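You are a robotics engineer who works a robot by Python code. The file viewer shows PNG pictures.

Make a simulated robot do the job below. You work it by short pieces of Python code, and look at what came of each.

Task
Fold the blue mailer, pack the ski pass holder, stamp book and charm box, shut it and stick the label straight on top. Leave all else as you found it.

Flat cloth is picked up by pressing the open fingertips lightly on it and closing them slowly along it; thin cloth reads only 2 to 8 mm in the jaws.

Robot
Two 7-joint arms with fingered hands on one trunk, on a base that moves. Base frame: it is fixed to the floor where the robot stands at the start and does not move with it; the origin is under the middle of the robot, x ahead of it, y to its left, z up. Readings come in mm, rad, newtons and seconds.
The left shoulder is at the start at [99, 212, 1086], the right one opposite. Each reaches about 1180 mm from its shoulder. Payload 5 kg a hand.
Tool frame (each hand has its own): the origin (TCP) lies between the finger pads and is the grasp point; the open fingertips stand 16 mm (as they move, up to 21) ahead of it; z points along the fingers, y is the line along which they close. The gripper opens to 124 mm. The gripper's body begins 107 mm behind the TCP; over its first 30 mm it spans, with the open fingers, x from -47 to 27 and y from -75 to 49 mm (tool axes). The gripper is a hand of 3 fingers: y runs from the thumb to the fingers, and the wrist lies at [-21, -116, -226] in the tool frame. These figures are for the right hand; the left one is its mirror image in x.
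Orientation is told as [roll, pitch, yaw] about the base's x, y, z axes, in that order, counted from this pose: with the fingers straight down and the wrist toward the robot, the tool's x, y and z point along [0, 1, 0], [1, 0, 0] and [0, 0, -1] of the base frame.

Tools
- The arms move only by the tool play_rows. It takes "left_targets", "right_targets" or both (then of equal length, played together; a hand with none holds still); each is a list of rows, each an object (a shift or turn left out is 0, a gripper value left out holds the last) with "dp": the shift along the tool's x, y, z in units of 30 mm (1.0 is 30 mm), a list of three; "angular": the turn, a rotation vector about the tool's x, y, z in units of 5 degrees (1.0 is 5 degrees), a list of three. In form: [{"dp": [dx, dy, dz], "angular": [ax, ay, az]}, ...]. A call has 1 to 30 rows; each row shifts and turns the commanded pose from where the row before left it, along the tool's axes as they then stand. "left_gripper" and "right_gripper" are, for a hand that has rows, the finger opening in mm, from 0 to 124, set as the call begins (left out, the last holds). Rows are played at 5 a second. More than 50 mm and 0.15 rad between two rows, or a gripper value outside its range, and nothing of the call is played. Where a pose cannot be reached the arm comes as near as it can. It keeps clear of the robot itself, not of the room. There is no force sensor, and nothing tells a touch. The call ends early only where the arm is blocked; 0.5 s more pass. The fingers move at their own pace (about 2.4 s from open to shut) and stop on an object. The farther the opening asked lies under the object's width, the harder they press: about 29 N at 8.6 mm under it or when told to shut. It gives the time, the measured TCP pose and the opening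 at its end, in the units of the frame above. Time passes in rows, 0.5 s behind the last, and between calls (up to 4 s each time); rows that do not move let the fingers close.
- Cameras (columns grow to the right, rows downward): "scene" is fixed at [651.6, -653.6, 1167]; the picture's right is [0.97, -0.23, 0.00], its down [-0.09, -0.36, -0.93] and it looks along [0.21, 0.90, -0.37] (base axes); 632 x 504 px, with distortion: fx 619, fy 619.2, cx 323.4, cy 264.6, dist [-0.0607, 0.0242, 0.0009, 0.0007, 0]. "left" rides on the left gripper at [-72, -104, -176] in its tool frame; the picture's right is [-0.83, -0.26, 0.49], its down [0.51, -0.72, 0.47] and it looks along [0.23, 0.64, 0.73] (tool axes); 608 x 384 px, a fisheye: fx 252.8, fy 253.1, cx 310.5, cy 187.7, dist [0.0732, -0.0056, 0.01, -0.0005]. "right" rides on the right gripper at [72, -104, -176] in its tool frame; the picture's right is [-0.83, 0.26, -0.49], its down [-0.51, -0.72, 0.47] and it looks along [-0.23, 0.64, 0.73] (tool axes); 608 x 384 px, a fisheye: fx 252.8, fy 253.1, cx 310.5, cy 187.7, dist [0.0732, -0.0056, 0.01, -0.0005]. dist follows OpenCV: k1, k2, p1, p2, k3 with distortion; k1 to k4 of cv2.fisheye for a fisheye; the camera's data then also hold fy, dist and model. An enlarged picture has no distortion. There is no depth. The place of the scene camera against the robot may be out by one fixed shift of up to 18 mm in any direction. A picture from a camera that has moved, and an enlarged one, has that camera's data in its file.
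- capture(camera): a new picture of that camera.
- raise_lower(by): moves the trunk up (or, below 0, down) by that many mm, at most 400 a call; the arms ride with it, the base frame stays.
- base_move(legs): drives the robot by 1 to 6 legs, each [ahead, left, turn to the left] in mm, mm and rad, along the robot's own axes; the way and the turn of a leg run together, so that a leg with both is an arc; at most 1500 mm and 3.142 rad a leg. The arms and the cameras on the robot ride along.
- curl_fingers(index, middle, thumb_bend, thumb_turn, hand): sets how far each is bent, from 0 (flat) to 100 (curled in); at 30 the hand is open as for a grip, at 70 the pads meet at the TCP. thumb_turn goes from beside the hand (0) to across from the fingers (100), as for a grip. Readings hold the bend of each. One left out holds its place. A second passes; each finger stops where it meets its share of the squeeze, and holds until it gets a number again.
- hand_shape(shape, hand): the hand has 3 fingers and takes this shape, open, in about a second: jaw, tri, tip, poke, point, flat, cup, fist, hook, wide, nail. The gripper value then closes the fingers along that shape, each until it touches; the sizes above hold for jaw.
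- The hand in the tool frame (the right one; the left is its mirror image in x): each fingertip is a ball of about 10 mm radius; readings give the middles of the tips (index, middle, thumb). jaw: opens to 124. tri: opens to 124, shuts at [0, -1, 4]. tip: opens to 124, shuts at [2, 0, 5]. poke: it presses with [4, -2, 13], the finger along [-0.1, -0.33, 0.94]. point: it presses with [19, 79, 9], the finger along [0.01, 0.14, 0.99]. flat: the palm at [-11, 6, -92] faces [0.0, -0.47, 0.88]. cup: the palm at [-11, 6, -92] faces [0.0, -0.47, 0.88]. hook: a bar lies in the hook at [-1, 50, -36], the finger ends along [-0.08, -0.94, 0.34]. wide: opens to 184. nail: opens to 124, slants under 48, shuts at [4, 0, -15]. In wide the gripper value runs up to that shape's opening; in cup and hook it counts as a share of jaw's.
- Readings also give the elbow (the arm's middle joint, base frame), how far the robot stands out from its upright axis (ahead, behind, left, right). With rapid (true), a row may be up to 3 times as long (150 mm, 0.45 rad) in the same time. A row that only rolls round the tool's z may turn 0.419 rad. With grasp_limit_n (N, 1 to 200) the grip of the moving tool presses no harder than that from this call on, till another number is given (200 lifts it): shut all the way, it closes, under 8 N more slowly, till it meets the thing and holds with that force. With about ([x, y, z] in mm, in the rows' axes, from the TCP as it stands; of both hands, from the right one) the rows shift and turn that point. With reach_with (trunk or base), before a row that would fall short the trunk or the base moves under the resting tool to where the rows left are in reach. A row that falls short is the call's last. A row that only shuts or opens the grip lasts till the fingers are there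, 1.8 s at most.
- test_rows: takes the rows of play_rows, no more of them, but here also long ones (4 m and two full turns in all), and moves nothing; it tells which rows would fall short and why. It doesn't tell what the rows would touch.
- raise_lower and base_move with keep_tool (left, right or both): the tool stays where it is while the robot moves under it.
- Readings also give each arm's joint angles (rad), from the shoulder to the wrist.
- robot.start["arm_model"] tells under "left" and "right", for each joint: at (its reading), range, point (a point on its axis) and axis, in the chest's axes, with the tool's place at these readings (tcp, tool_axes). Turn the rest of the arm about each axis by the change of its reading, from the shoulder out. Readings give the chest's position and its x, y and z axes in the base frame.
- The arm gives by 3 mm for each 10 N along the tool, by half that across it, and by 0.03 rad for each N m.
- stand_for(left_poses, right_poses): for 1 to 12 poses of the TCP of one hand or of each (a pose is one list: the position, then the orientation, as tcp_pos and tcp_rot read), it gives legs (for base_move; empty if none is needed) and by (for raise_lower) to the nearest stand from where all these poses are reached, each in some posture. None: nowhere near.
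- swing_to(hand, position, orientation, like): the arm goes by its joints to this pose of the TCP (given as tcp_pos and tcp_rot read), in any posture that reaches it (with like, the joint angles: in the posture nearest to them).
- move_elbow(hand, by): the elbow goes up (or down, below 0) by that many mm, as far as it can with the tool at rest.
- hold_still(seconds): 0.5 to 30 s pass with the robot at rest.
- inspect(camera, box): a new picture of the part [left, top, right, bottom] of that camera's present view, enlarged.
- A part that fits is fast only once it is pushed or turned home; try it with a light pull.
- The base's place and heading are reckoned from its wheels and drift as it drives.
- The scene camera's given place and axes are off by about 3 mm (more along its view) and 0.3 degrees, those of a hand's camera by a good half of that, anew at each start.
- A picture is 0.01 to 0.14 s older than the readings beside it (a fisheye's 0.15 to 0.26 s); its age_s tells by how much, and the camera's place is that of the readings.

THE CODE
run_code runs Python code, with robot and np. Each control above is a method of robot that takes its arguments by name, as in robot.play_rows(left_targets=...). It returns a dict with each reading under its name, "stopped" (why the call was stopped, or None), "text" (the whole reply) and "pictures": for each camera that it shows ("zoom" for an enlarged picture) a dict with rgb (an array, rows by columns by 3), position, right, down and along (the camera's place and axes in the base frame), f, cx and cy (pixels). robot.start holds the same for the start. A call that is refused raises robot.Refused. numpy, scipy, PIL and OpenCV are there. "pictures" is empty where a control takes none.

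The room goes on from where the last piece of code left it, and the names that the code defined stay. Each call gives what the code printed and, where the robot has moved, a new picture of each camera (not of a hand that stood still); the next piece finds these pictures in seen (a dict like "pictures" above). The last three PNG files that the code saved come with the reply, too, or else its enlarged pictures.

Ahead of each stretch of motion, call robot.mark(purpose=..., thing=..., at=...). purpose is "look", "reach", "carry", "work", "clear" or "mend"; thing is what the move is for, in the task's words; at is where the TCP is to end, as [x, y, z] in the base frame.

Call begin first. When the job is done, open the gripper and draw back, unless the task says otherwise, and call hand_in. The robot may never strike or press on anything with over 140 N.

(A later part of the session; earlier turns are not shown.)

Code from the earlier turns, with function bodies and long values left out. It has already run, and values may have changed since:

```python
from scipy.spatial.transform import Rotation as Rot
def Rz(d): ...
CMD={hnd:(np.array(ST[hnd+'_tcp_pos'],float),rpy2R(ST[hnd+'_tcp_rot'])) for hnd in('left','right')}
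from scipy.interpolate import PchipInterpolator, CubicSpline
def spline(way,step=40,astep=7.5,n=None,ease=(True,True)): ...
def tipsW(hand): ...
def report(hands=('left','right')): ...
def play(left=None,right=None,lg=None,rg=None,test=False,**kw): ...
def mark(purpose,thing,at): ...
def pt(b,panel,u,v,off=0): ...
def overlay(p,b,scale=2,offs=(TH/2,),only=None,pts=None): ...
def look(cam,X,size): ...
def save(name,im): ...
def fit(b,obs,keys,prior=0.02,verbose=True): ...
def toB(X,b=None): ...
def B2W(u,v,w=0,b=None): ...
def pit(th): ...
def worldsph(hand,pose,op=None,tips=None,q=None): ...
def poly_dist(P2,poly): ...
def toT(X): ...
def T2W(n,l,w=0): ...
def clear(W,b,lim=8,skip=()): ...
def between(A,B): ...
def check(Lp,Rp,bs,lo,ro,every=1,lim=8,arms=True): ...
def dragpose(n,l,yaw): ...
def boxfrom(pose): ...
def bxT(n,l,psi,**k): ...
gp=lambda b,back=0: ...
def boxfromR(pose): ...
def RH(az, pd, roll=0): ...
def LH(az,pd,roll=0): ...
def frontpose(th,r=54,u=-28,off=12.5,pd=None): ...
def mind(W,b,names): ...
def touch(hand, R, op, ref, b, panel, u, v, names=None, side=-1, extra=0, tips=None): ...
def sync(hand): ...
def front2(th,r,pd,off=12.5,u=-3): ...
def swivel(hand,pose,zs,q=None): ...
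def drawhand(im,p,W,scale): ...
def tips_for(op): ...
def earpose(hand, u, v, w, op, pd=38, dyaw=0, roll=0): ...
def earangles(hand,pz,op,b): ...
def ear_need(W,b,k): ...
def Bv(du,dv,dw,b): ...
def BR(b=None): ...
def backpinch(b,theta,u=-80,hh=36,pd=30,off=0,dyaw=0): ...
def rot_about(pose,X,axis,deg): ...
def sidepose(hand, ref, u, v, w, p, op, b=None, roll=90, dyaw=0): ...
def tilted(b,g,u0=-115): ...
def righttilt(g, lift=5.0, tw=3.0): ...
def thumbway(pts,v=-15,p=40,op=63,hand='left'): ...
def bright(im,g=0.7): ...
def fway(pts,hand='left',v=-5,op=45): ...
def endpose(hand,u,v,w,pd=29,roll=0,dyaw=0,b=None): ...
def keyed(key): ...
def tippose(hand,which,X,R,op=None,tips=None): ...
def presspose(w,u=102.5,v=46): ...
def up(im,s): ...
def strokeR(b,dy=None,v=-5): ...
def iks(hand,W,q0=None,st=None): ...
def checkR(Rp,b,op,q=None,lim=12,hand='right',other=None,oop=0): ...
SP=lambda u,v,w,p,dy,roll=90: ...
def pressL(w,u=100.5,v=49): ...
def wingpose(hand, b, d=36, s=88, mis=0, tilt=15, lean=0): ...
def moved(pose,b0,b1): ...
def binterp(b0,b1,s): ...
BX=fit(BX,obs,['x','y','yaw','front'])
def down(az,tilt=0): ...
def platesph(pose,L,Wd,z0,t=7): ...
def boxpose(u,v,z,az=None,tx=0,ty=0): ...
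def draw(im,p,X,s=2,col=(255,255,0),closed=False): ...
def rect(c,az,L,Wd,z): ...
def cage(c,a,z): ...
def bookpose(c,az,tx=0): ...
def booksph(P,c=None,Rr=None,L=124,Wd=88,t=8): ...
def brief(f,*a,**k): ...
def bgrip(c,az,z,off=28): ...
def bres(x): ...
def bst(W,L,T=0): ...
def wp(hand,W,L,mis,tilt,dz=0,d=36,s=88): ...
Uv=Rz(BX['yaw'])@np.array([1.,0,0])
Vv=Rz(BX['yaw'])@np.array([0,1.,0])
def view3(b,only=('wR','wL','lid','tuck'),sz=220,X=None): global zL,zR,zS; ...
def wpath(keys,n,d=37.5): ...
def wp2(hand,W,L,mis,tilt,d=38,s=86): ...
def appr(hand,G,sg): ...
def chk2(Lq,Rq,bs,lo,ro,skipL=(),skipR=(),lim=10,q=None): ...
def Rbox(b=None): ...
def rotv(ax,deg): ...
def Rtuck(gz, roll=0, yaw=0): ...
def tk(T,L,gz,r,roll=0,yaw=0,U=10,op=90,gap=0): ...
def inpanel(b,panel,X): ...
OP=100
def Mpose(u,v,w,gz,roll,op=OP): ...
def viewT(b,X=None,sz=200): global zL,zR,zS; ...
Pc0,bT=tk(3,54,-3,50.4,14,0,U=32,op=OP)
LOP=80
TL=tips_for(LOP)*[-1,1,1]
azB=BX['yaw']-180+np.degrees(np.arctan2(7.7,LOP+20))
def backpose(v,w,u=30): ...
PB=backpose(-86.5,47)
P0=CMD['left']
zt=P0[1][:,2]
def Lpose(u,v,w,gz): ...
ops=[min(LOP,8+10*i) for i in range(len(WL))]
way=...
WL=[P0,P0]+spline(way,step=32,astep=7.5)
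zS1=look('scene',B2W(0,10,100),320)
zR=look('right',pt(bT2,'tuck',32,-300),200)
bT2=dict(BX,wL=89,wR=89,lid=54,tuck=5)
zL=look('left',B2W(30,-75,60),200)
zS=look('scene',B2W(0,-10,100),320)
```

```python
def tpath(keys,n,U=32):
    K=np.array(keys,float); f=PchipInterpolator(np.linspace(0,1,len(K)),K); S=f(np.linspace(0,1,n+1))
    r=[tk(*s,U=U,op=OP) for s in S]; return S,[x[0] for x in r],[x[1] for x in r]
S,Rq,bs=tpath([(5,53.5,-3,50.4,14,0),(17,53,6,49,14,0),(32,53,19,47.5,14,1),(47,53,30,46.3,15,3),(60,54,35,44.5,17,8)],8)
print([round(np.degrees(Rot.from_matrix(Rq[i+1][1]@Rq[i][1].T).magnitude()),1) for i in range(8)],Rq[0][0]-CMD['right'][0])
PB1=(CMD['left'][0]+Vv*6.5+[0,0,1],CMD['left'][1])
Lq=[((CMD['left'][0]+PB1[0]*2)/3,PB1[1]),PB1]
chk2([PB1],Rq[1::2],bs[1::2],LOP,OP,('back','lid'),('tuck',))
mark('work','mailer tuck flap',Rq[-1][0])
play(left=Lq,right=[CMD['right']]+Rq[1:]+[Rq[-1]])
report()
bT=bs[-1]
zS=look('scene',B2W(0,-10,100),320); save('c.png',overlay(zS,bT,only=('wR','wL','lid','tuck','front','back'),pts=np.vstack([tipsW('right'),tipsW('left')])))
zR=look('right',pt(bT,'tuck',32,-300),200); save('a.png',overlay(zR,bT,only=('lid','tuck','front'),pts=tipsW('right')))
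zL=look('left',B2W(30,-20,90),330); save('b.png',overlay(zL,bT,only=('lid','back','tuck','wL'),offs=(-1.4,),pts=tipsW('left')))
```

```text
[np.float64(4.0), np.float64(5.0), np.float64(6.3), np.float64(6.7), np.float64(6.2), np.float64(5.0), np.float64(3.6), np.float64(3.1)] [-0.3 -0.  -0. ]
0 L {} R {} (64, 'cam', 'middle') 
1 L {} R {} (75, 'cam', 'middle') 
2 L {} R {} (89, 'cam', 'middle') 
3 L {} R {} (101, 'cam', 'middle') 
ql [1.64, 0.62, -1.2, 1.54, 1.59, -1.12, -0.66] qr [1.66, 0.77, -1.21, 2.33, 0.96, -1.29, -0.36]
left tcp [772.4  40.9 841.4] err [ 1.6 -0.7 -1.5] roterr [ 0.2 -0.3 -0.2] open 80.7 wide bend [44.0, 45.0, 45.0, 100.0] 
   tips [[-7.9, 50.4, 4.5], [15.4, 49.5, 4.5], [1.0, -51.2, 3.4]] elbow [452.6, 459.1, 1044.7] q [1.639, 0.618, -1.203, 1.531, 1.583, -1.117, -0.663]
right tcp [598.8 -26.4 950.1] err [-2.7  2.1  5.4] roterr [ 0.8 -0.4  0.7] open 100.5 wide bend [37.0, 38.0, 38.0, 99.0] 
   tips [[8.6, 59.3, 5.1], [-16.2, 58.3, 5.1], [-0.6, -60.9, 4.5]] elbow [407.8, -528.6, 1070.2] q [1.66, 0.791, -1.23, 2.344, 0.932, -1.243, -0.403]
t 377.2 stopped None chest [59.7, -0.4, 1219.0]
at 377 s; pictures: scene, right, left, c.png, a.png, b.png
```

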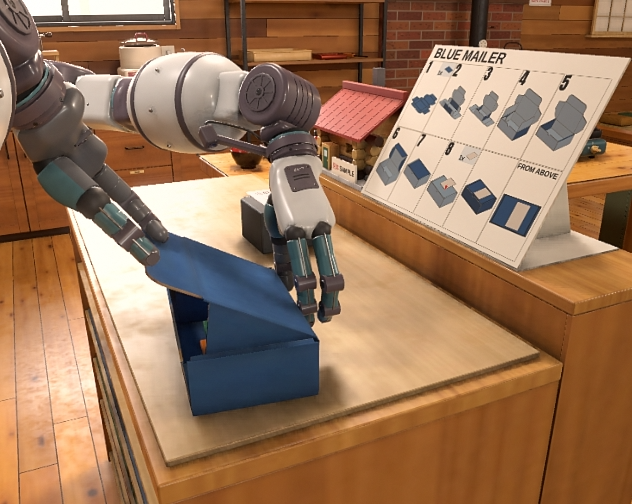

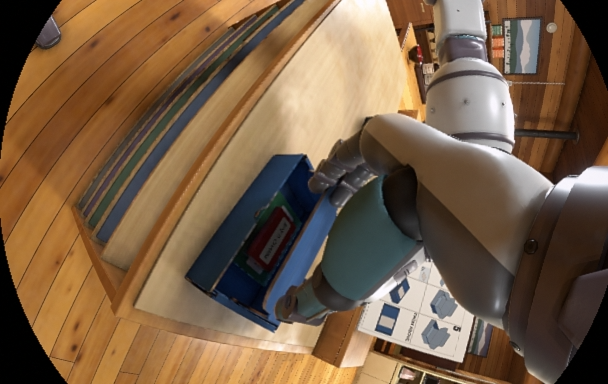

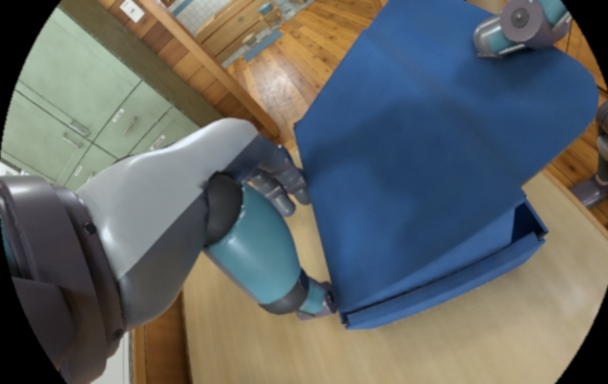

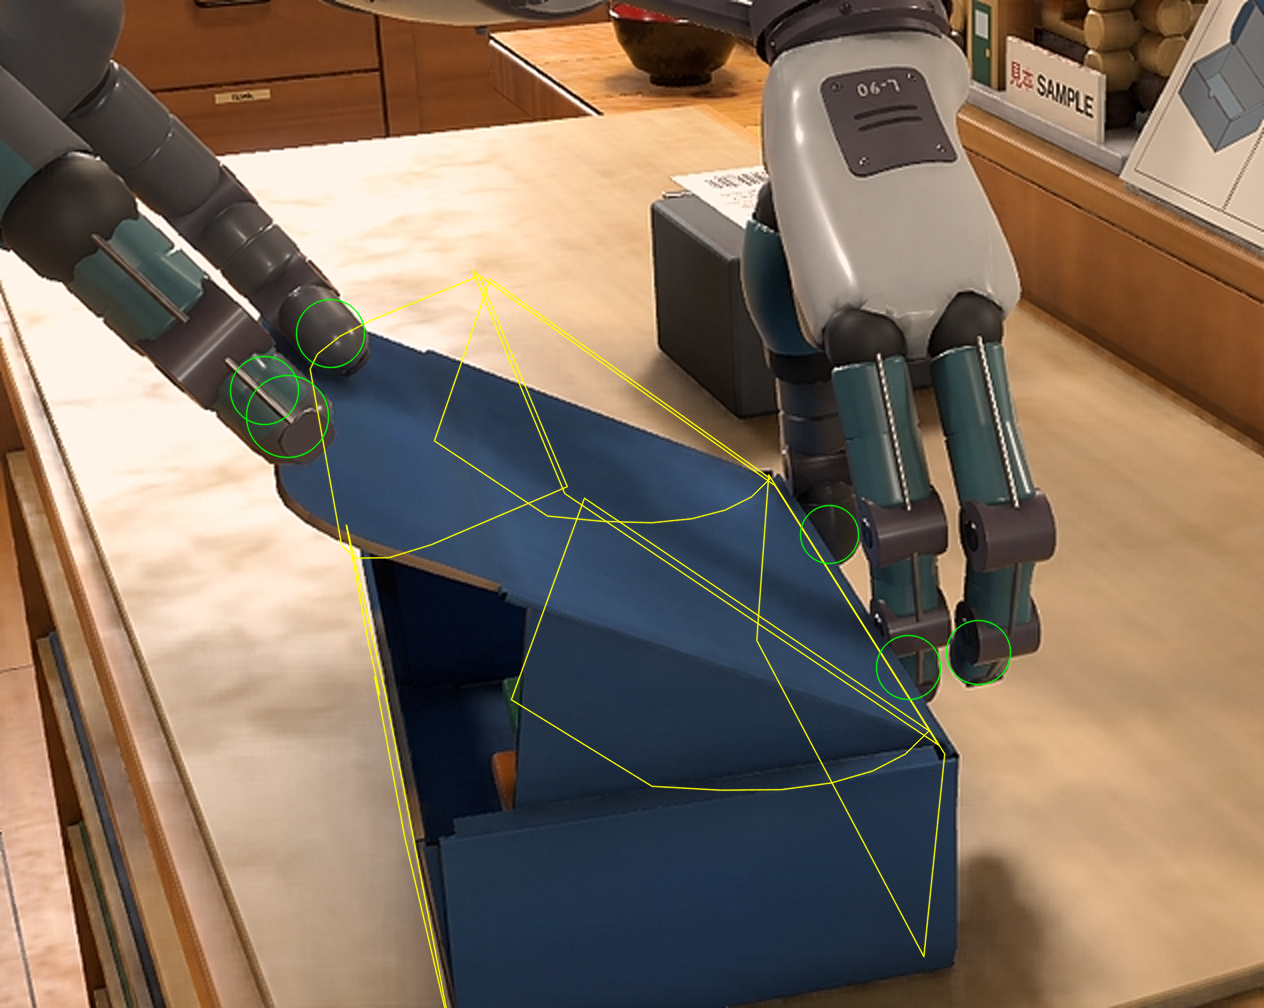

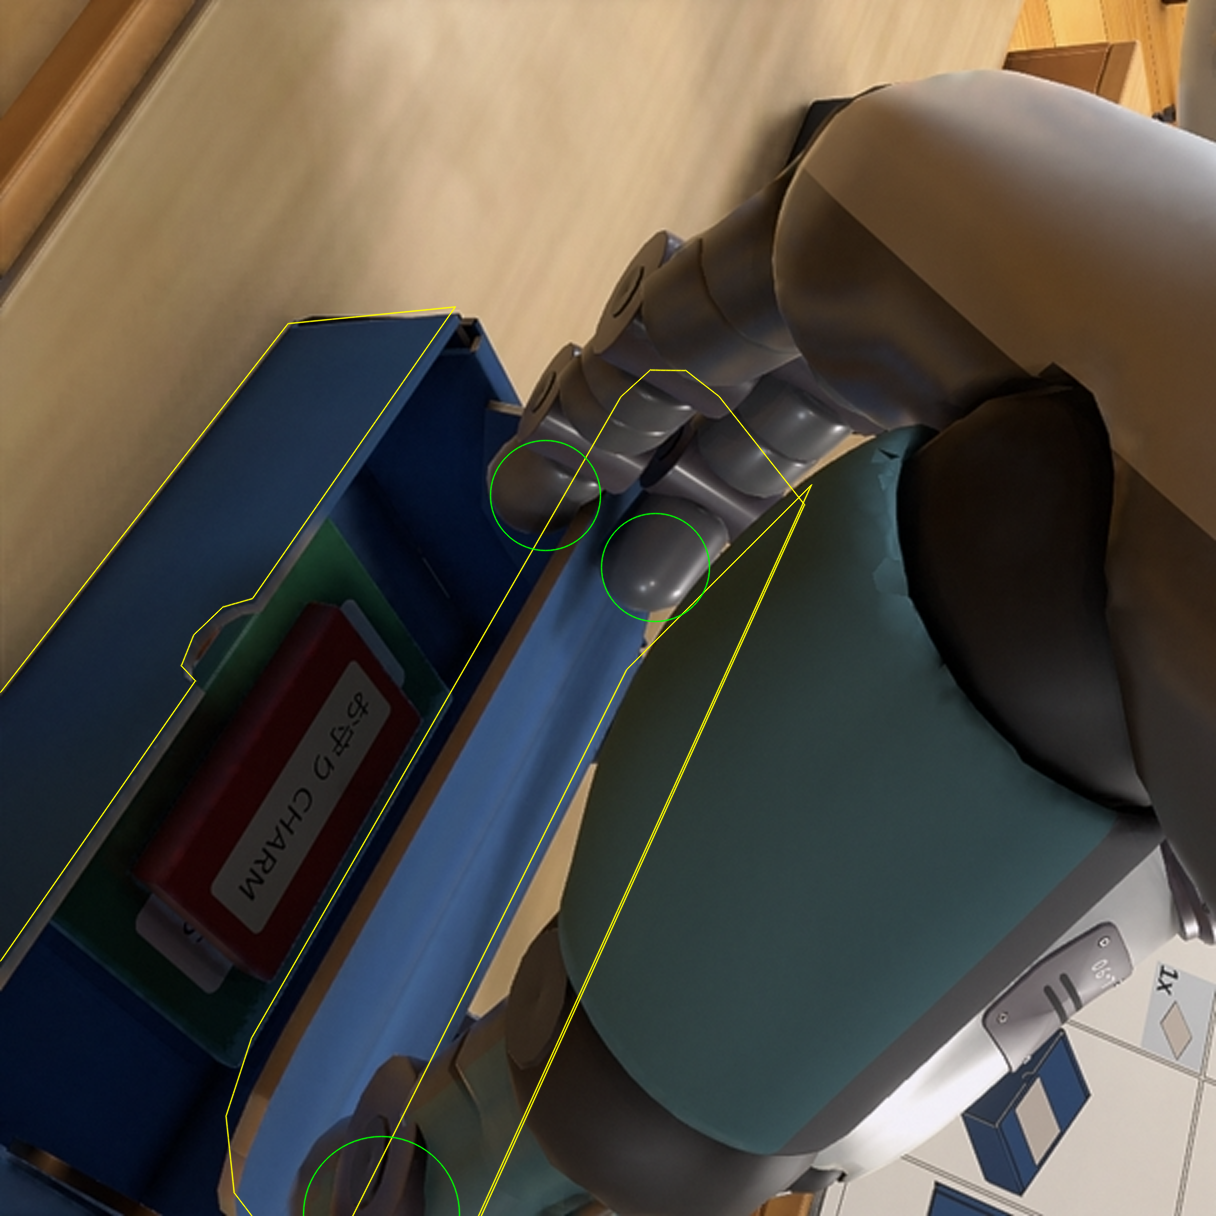

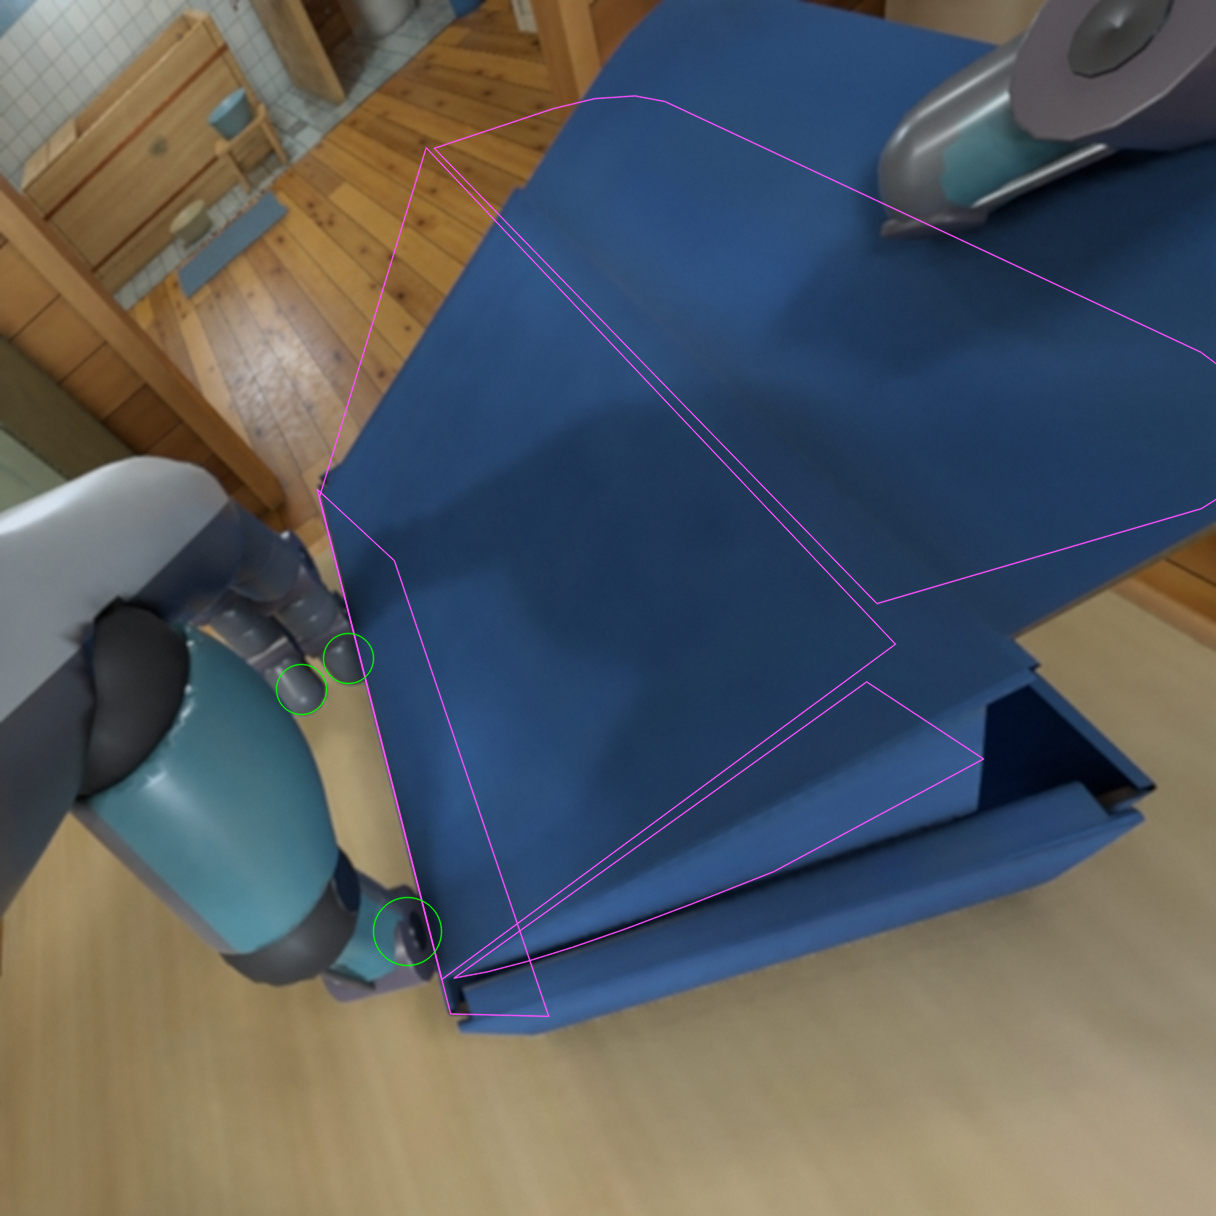

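```python
obs=[(zS,'lid',-97.5,-258,-1,(505,594)),(zS,'lid',97.5,-258,-1,(429,351)),(zS,'tuck',-70.5,-316,-1,(277,468)),(zS,'tuck',-92.5,-294,-1,(345,533)),
(zS,'oR',-171.5,-67.7,-1,(957,758)),(zS,'oR',-108,-67.7,-1,(955,964)),(zS,'oR',-171.5,67.7,-1,(441,840)),(zS,'back',105,-129,-1,(771,471))]
bf=fit(dict(BX,lid=68,tuck=5,wL=89,wR=89),obs,['x','y','yaw','lid','tuck'])
save('c.png',overlay(zS,bf,only=('wR','wL','lid','tuck','front','back','oR'),pts=tipsW('right')))
print(inpanel(bf,'tuck',tipsW('right')).round(1), toB(tipsW('left'),bf).round(1))
```

```text
{'x': 687.3, 'y': 4.9, 'yaw': 95.2, 'lid': 68.7, 'tuck': -3.0} res [1.8 1.3 2.3 7.5 3.1 2.3 2.3 1.9]
[[  32.5 -310.    11.7]
 [  34.2 -300.1  -11. ]
 [ -83.4 -324.1  -18.4]] [[ -22.6  -83.2   46.9]
 [ -20.3 -106.4   47. ]
 [  79.3  -85.8   48.4]]
at 377 s; pictures: c.png
```

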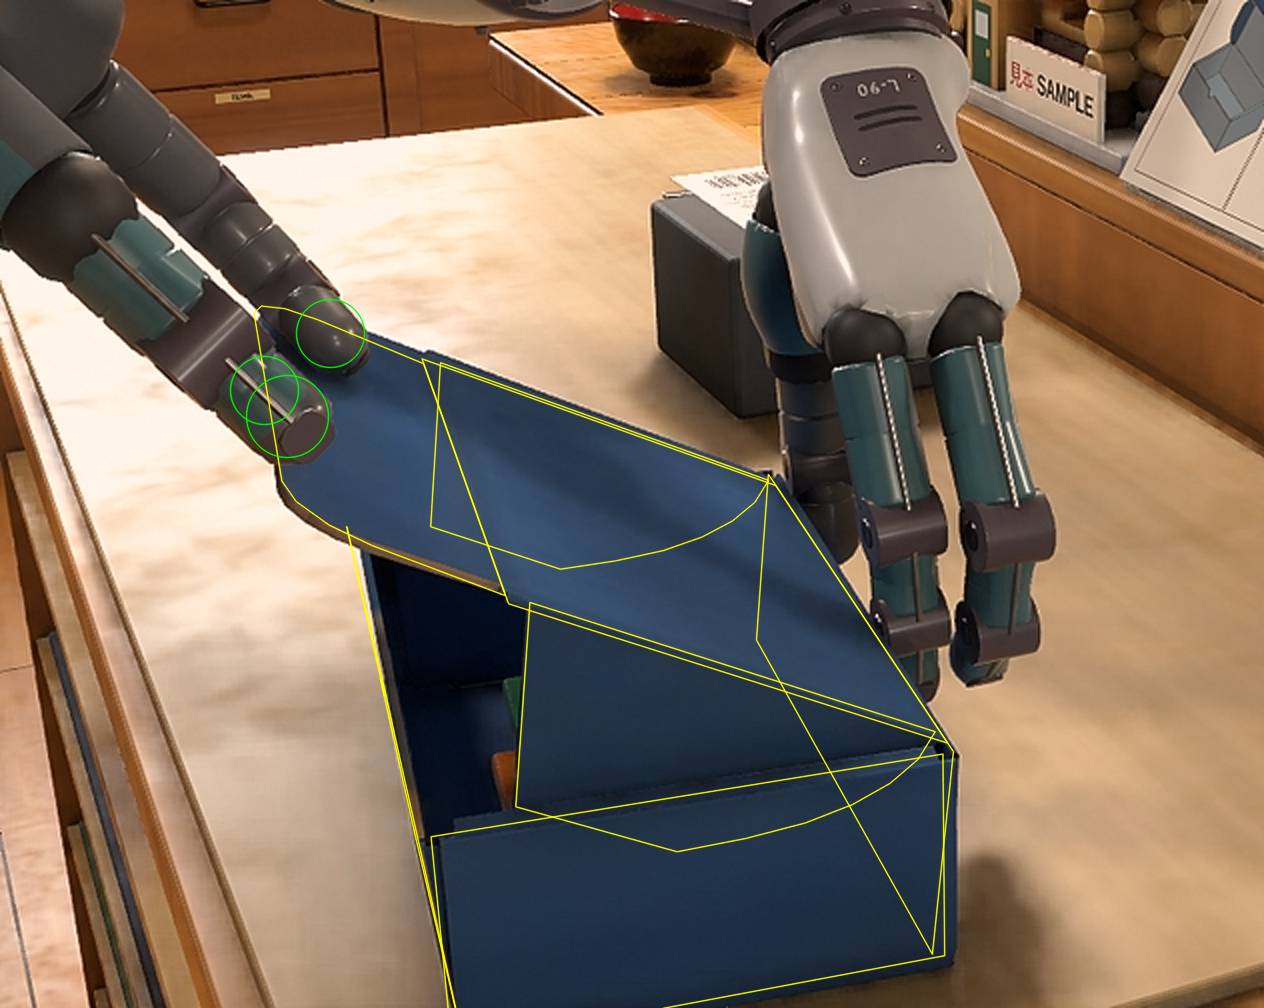

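```python
BX['x']=686.8; BX['yaw']=94.8
Uv=Rz(BX['yaw'])@np.array([1.,0,0]); Vv=Rz(BX['yaw'])@np.array([0,1.,0])
S,Rq,bs=tpath([(-3,68.7,35,41,17,8),(0,67,27,49.5,16,7),(3,64,13,51,14,4),(5,61,-2,50,11,2),(5,58,-17,47.5,9,0)],9)
print(Rq[0][0]-CMD['right'][0],[round(np.degrees(Rot.from_matrix(Rq[i+1][1]@Rq[i][1].T).magnitude()),1) for i in range(9)])
chk2([CMD['left']],Rq[1::2],bs[1::2],LOP,OP,('back','lid'),(),lim=6)
play(right=Rq[1:],test=True)
```

```text
[-1.6 -0.7  6.3] [np.float64(2.9), np.float64(4.0), np.float64(5.3), np.float64(6.8), np.float64(6.7), np.float64(6.9), np.float64(6.9), np.float64(6.8), np.float64(6.8)]
0 L {} R {'tuck:index': -3, 'tuck:middle': -1} (105, 'cam', 'middle') 
1 L {} R {'tuck:index': -1, 'tuck:middle': -1} (98, 'cam', 'middle') 
2 L {} R {'tuck:index': 1, 'tuck:middle': 0} (85, 'cam', 'middle') 
3 L {} R {'tuck:index': 2, 'tuck:middle': 0} (73, 'cam', 'middle') 
4 L {} R {'tuck:index': 2, 'tuck:middle': 0} (62, 'cam', 'middle') 
ql [1.64, 0.62, -1.2, 1.53, 1.59, -1.12, -0.66] qr [1.78, 0.6, -1.16, 1.75, 1.86, -1.55, -0.45]
every row is in reach
right fingertips at the last pose, as now bent (base frame): [[598.0, 30.0, 975.0], [622.0, 30.0, 968.0], [622.0, -87.0, 992.0]]
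at 377 s; pictures: scene
```

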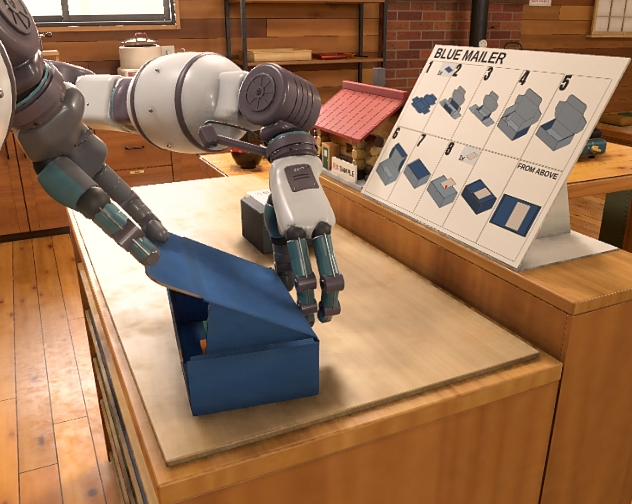

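```python
mark('mend','mailer tuck flap',Rq[-1][0])
play(right=Rq[1:]+[Rq[-1]])
report()
def viewT(bT):
    global zS,zR,zL
    zS=look('scene',B2W(0,-10,100),320); save('c.png',overlay(zS,bT,only=('wR','wL','lid','tuck','front','back'),pts=np.vstack([tipsW('right'),tipsW('left')])))
    zR=look('right',pt(bT,'tuck',32,-300),170); save('a.png',overlay(zR,bT,only=('lid','tuck','front'),pts=tipsW('right')))
    zL=look('left',pt(bT,'tuck',32,-280),200); save('b.png',overlay(zL,bT,only=('lid','back','tuck','wL'),offs=(-1.4,),pts=tipsW('right')))
bT=bs[-1]; viewT(bT)
```

```text
left tcp [771.9  40.9 841.3] err [ 1.1 -0.7 -1.6] roterr [ 0.1 -0.3 -0.2] open 81.2 wide bend [44.0, 44.0, 44.0, 100.0] 
   tips [[-8.0, 49.8, 4.6], [14.6, 50.4, 4.6], [0.6, -49.9, 3.6]] elbow [451.8, 461.3, 1049.5] q [1.637, 0.618, -1.203, 1.531, 1.583, -1.115, -0.663]
right tcp [615.8 -27.9 988.1] err [ 0.5 -0.5  2.7] roterr [ 0.4 -0.5  0. ] open 101.0 wide bend [38.0, 37.0, 38.0, 99.0] 
   tips [[9.4, 59.1, 4.8], [-17.5, 60.6, 4.9], [-0.6, -60.9, 4.5]] elbow [475.5, -456.1, 1094.9] q [1.761, 0.6, -1.133, 1.758, 1.838, -1.566, -0.445]
t 379.8 stopped None chest [59.7, -0.9, 1220.5]
at 380 s; pictures: scene, right, c.png, a.png, b.png
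```

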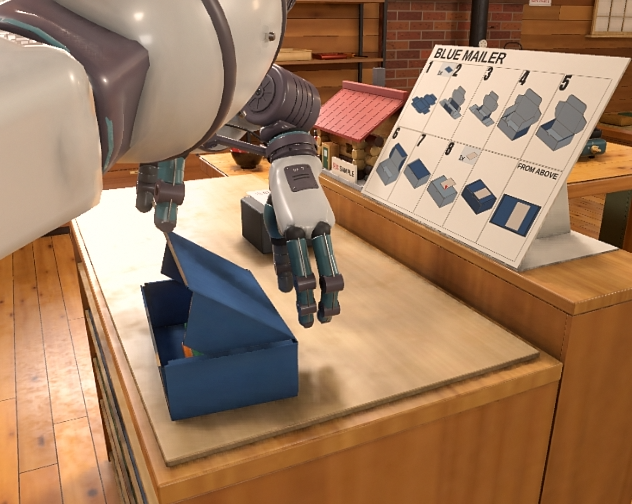

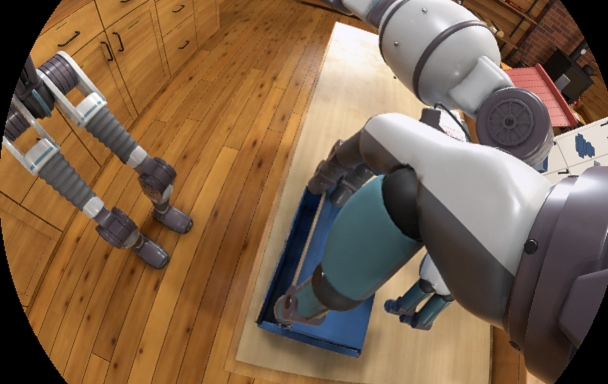

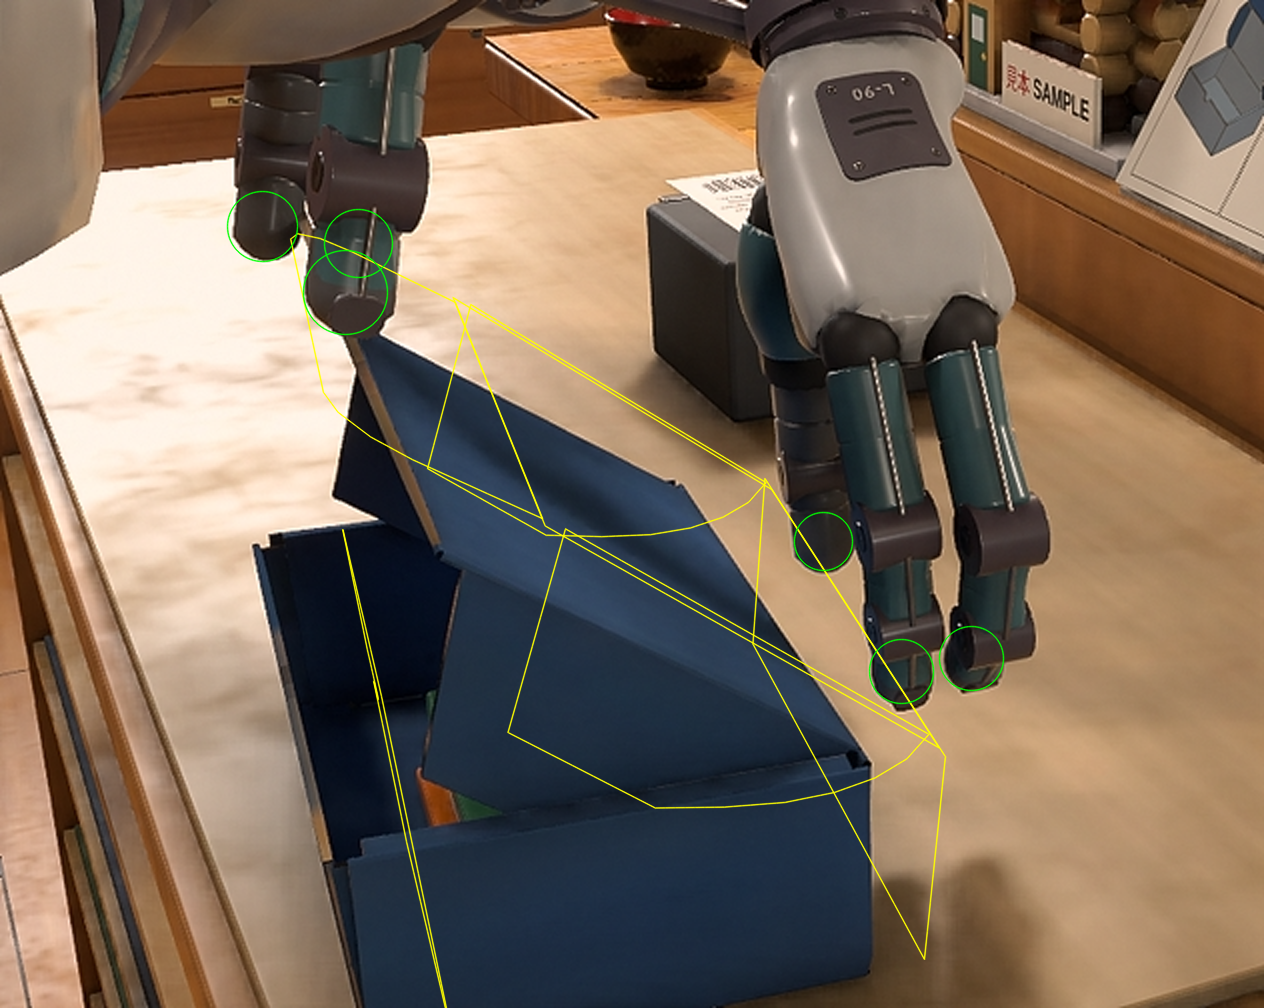

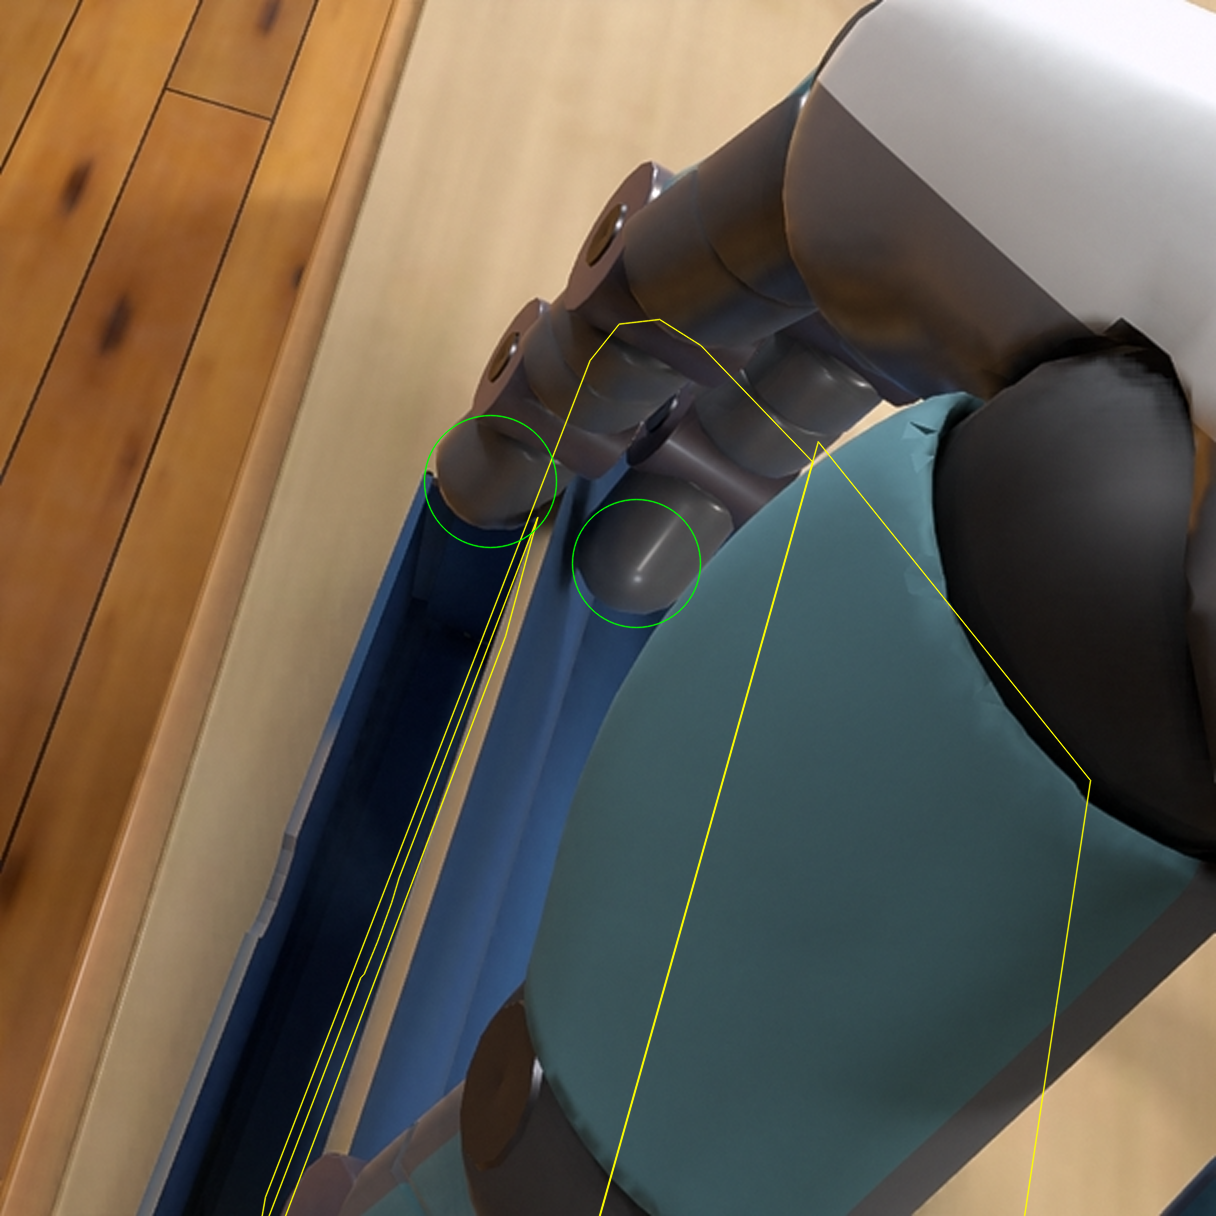

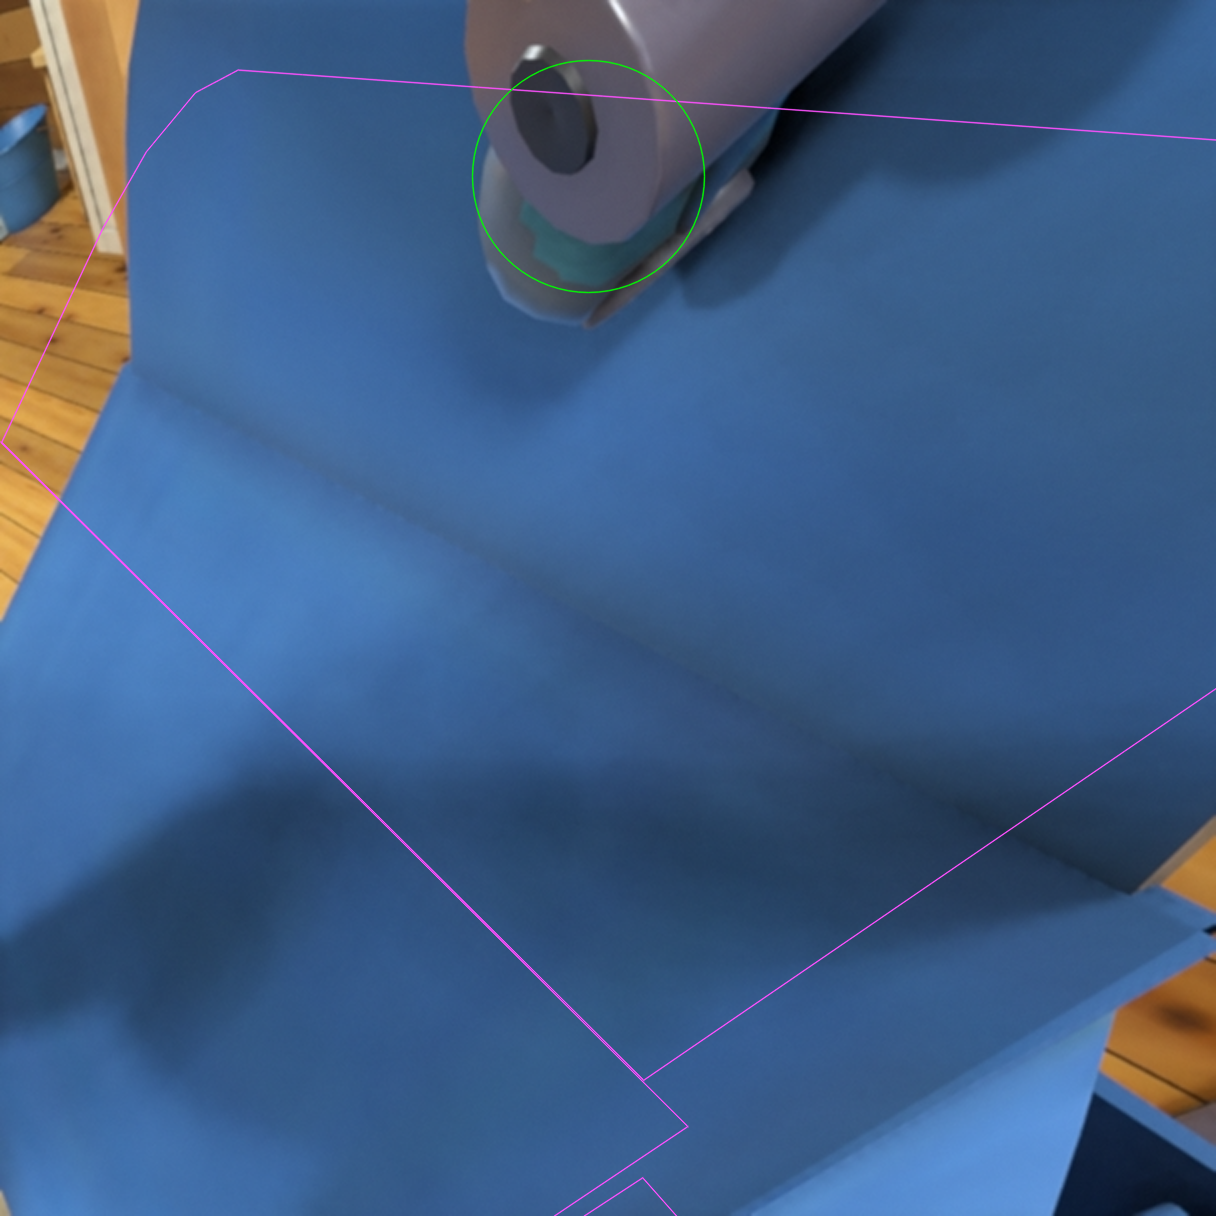

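```python
obs=[(zS,'lid',-97.5,-258,-1,(440,550)),(zS,'tuck',-92.5,-294,-1,(392,432)),
(zS,'oR',-171.5,-67.7,-1,(871,768)),(zS,'oR',-108,-67.7,-1,(871,972)),(zS,'oR',-171.5,67.7,-1,(350,860)),(zS,'back',105,-129,-1,(674,481)),(zS,'front',105,129,-1,(254,545)),(zS,'wR',-151,-233.5,-1,(426,778)),(zS,'wL',151,-233.5,1,(333,496)),
(zL,'lid',97.5,-258,-1,(1216,918)),(zL,'tuck',-92.5,-258,-1,(132,362))]
bf=fit(dict(BX,x=660,lid=62,tuck=-30,wL=89,wR=89),obs,['x','y','yaw','lid','tuck'])
save('c.png',overlay(zS,bf,only=('wR','wL','lid','tuck','front','back','oR'),pts=tipsW('right')))
save('a.png',overlay(zR,bf,only=('lid','tuck','front'),pts=tipsW('right')))
print(inpanel(bf,'tuck',tipsW('right')).round(1), toB(tipsW('left'),bf).round(1),toB(tipsW('right'),bf).round(1))
print(toT(np.array([B2W(u,v,0,bf) for u,v in ((108,66),(-108,66))])))
```

```text
{'x': 661.7, 'y': 3.8, 'yaw': 97.8, 'lid': 61.3, 'tuck': -35.5} res [3.3 1.7 2.3 1.3 1.5 3.  5.  0.7 1.3 2.6 6.2]
[[  33.1 -315.6    7.1]
 [  33.2 -299.5  -14.4]
 [ -86.1 -326.6   -6.2]] [[ -28.1 -107.    46.8]
 [ -28.3 -129.6   46.9]
 [  71.7 -114.    48. ]] [[ 33.1  59.8 187.9]
 [ 33.2  34.  179.9]
 [-86.1  50.9 202.7]]
[[  38.4   14.5  791.2]
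 [  18.  -200.5  791.2]]
at 380 s; pictures: c.png, a.png
```

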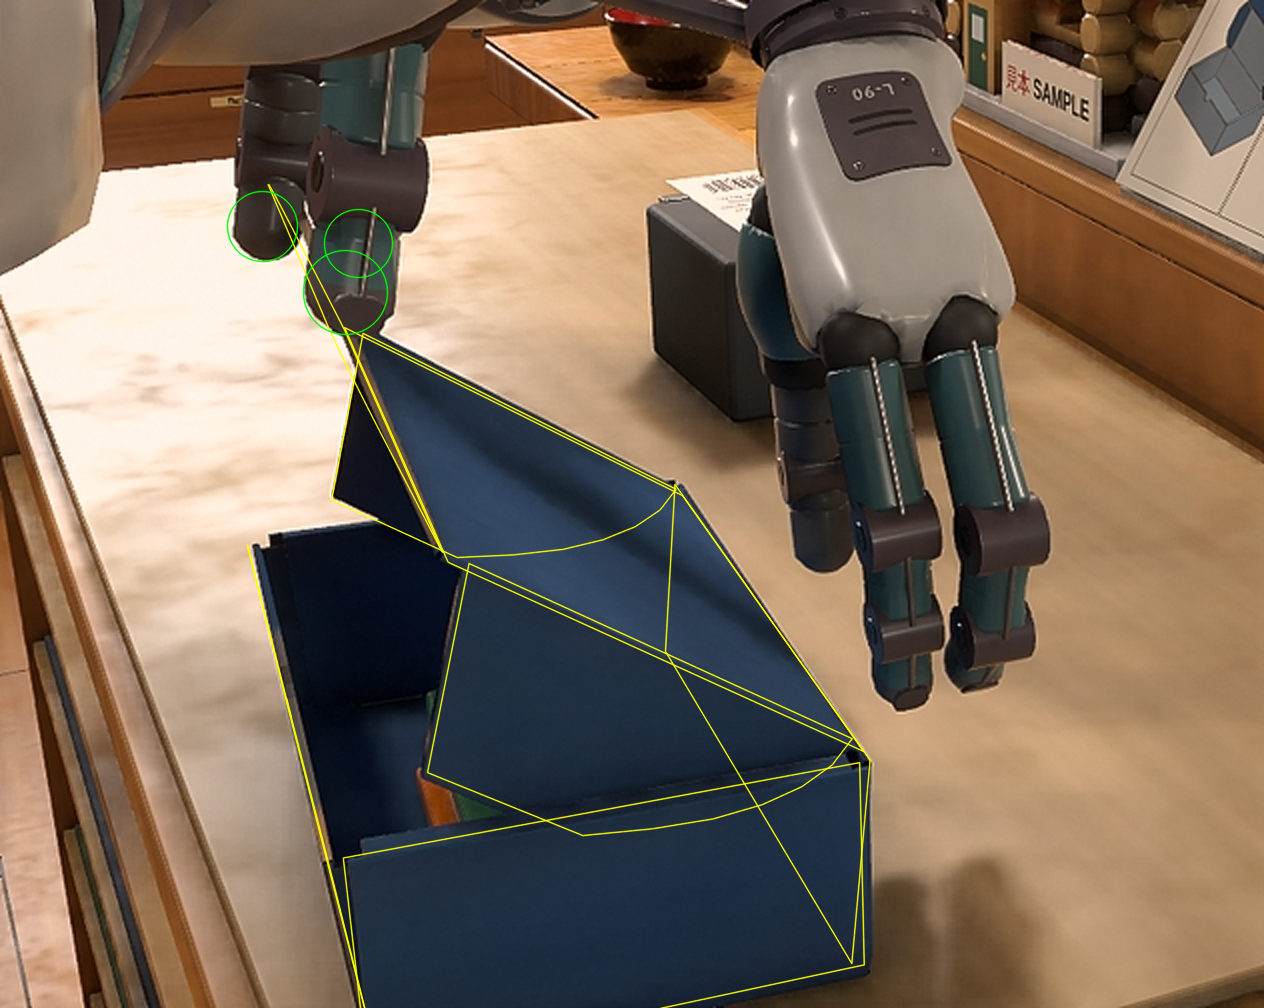

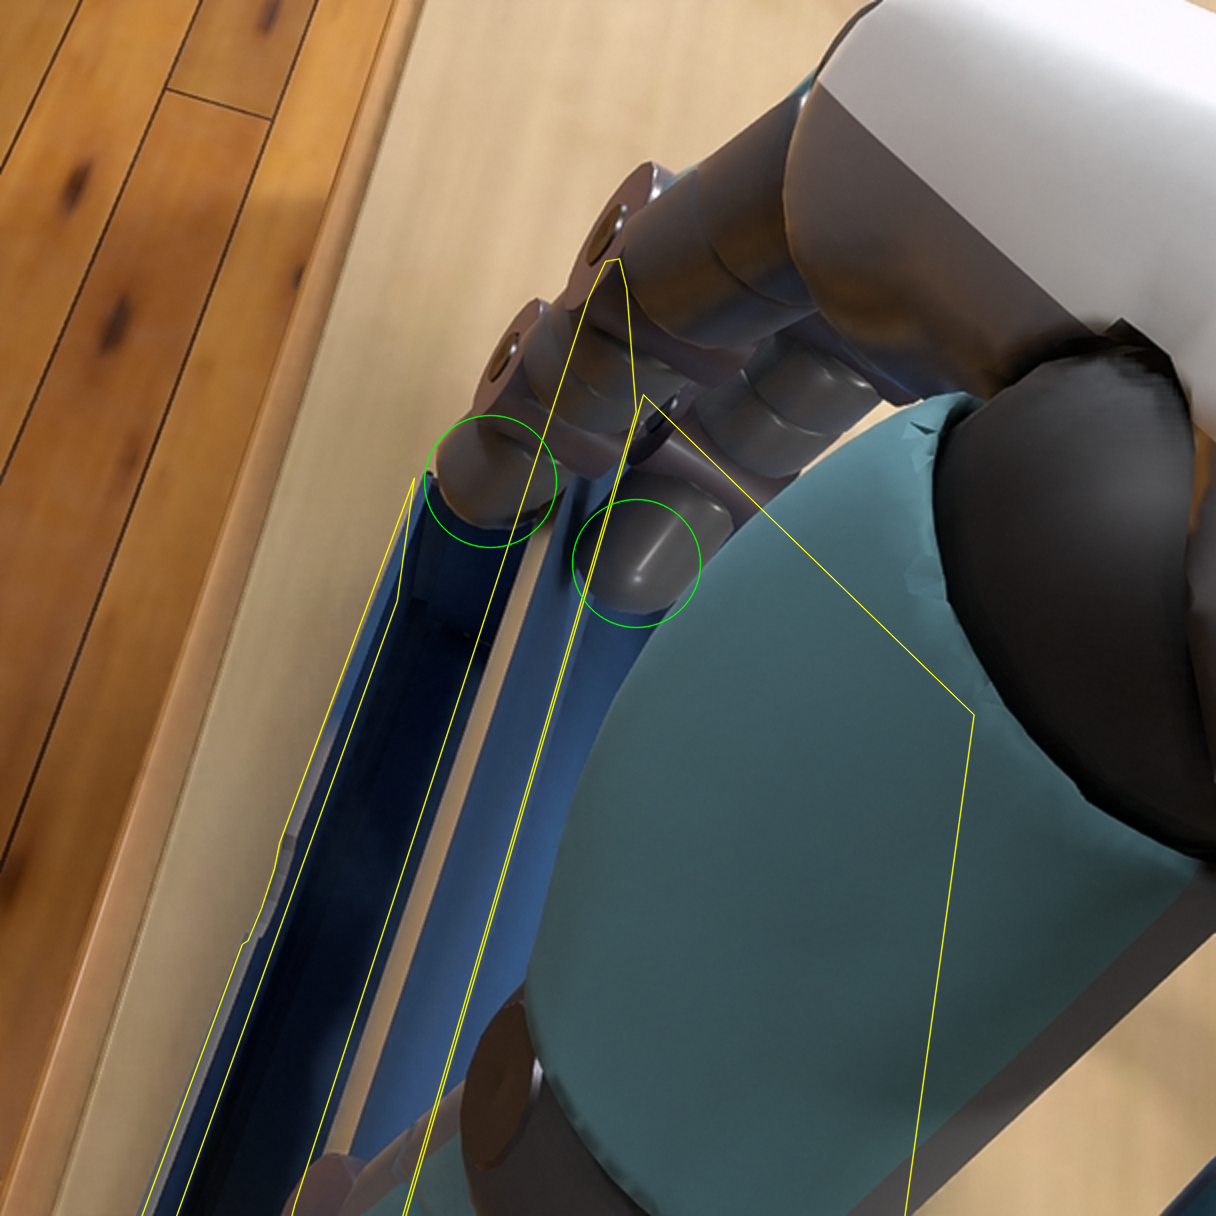

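```python
BX.update(x=661.3,y=3.8,yaw=97.5)
Uv=Rz(BX['yaw'])@np.array([1.,0,0]); Vv=Rz(BX['yaw'])@np.array([0,1.,0])
p0_,b_=tk(-38,61.3,-17,43,9,0,U=33,op=OP); print(p0_[0]-CMD['right'][0],np.degrees(Rot.from_matrix(p0_[1]@CMD['right'][1].T).as_rotvec()))
S,Rq,bs=tpath([(-38,61.3,-17,43,9,-2.7),(-26,55,-3,43.5,8,-1),(-14,47,13,45,6,0)],5,U=33)
e0=CMD['right'][0]-Rq[0][0]; print(e0)
Rq=[(p+e0*(1-i/5),R) for i,(p,R) in enumerate(Rq)]
up1,b1=tk(-15,45,13,54,6,0,U=33,op=OP); up2,b2=tk(-15,41,10,72,7,0,U=33,op=OP); up3,b3=tk(-15,35,3,80,8,0,U=33,op=OP,gap=8)
Rq=Rq[1:]+[up1,up2,up3]; bs=bs[1:]+[b1,b2,b3]
chk2([CMD['left']],Rq,bs,LOP,OP,(),(),lim=6)
play(right=Rq,test=True)
```

```text
[ 3.1 -0.2  3. ] [-0.   0.   2.7]
[-0.3 -0.1 -3. ]
0 L {} R {'tuck:index': -5, 'tuck:middle': -2, 'tuck:thumb': 1} (64, 'cam', 'middle') 
1 L {} R {'tuck:index': -4, 'tuck:middle': -1, 'tuck:thumb': 1} (65, 'cam', 'middle') 
2 L {} R {'tuck:index': -3, 'tuck:middle': -1, 'tuck:thumb': 0} (68, 'cam', 'middle') 
3 L {} R {'tuck:index': -2, 'tuck:middle': -1, 'tuck:thumb': -2} (70, 'cam', 'middle') 
4 L {} R {'tuck:index': -1, 'tuck:middle': 0, 'tuck:thumb': -3} (72, 'cam', 'middle') 
5 L {} R {'tuck:index': 1, 'tuck:middle': -1, 'tuck:thumb': 5} (71, 'cam', 'middle') 
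6 L {} R {} (70, 'cam', 'middle') 
7 L {} R {} (64, 'cam', 'middle') 
ql [1.64, 0.62, -1.2, 1.53, 1.59, -1.12, -0.66] qr [1.85, 0.61, -1.07, 1.84, 1.69, -1.51, -0.53]
every row is in reach
right fingertips at the last pose, as now bent (base frame): [[642.0, 34.0, 1047.0], [668.0, 38.0, 1048.0], [665.0, -83.0, 1065.0]]
at 380 s; pictures: scene
```

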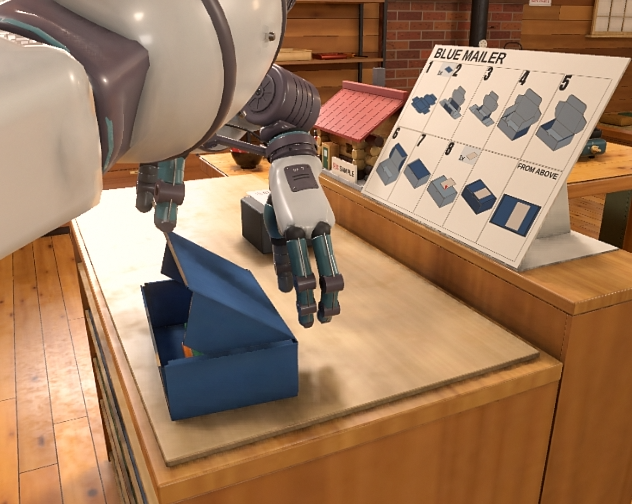

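```python
S,Rq,bs=tpath([(-38,61.3,-17,43,9,-2.7),(-26,55,-3,43.5,11.5,-1),(-14,47,13,45,13,0)],5,U=33)
Rq=[(p+e0*(1-i/5),R) for i,(p,R) in enumerate(Rq)]
up1,b1=tk(-15,45,13,54,13,0,U=33,op=OP); up2,b2=tk(-15,41,11,72,13,0,U=33,op=OP)
Rq=Rq[1:]+[up1,up2,up2]
mark('mend','mailer tuck flap',Rq[-1][0])
play(right=Rq)
report(('right',))
bT=dict(BX,wL=87,wR=87,lid=36,tuck=-15); viewT(bT)
```

```text
right tcp [ 630.   -25.7 1045.9] err [-0.3 -0.8  1.5] roterr [-0.1  0.  -0.3] open 98.4 wide bend [39.0, 38.0, 38.0, 99.0] 
   tips [[7.3, 59.1, 4.6], [-13.3, 59.5, 4.2], [-0.6, -60.9, 4.5]] elbow [467.5, -479.2, 1137.0] q [1.855, 0.658, -1.114, 2.011, 1.531, -1.473, -0.436]
t 381.9 stopped None chest [60.2, -0.9, 1220.8]
at 382 s; pictures: scene, right, c.png, a.png, b.png
```

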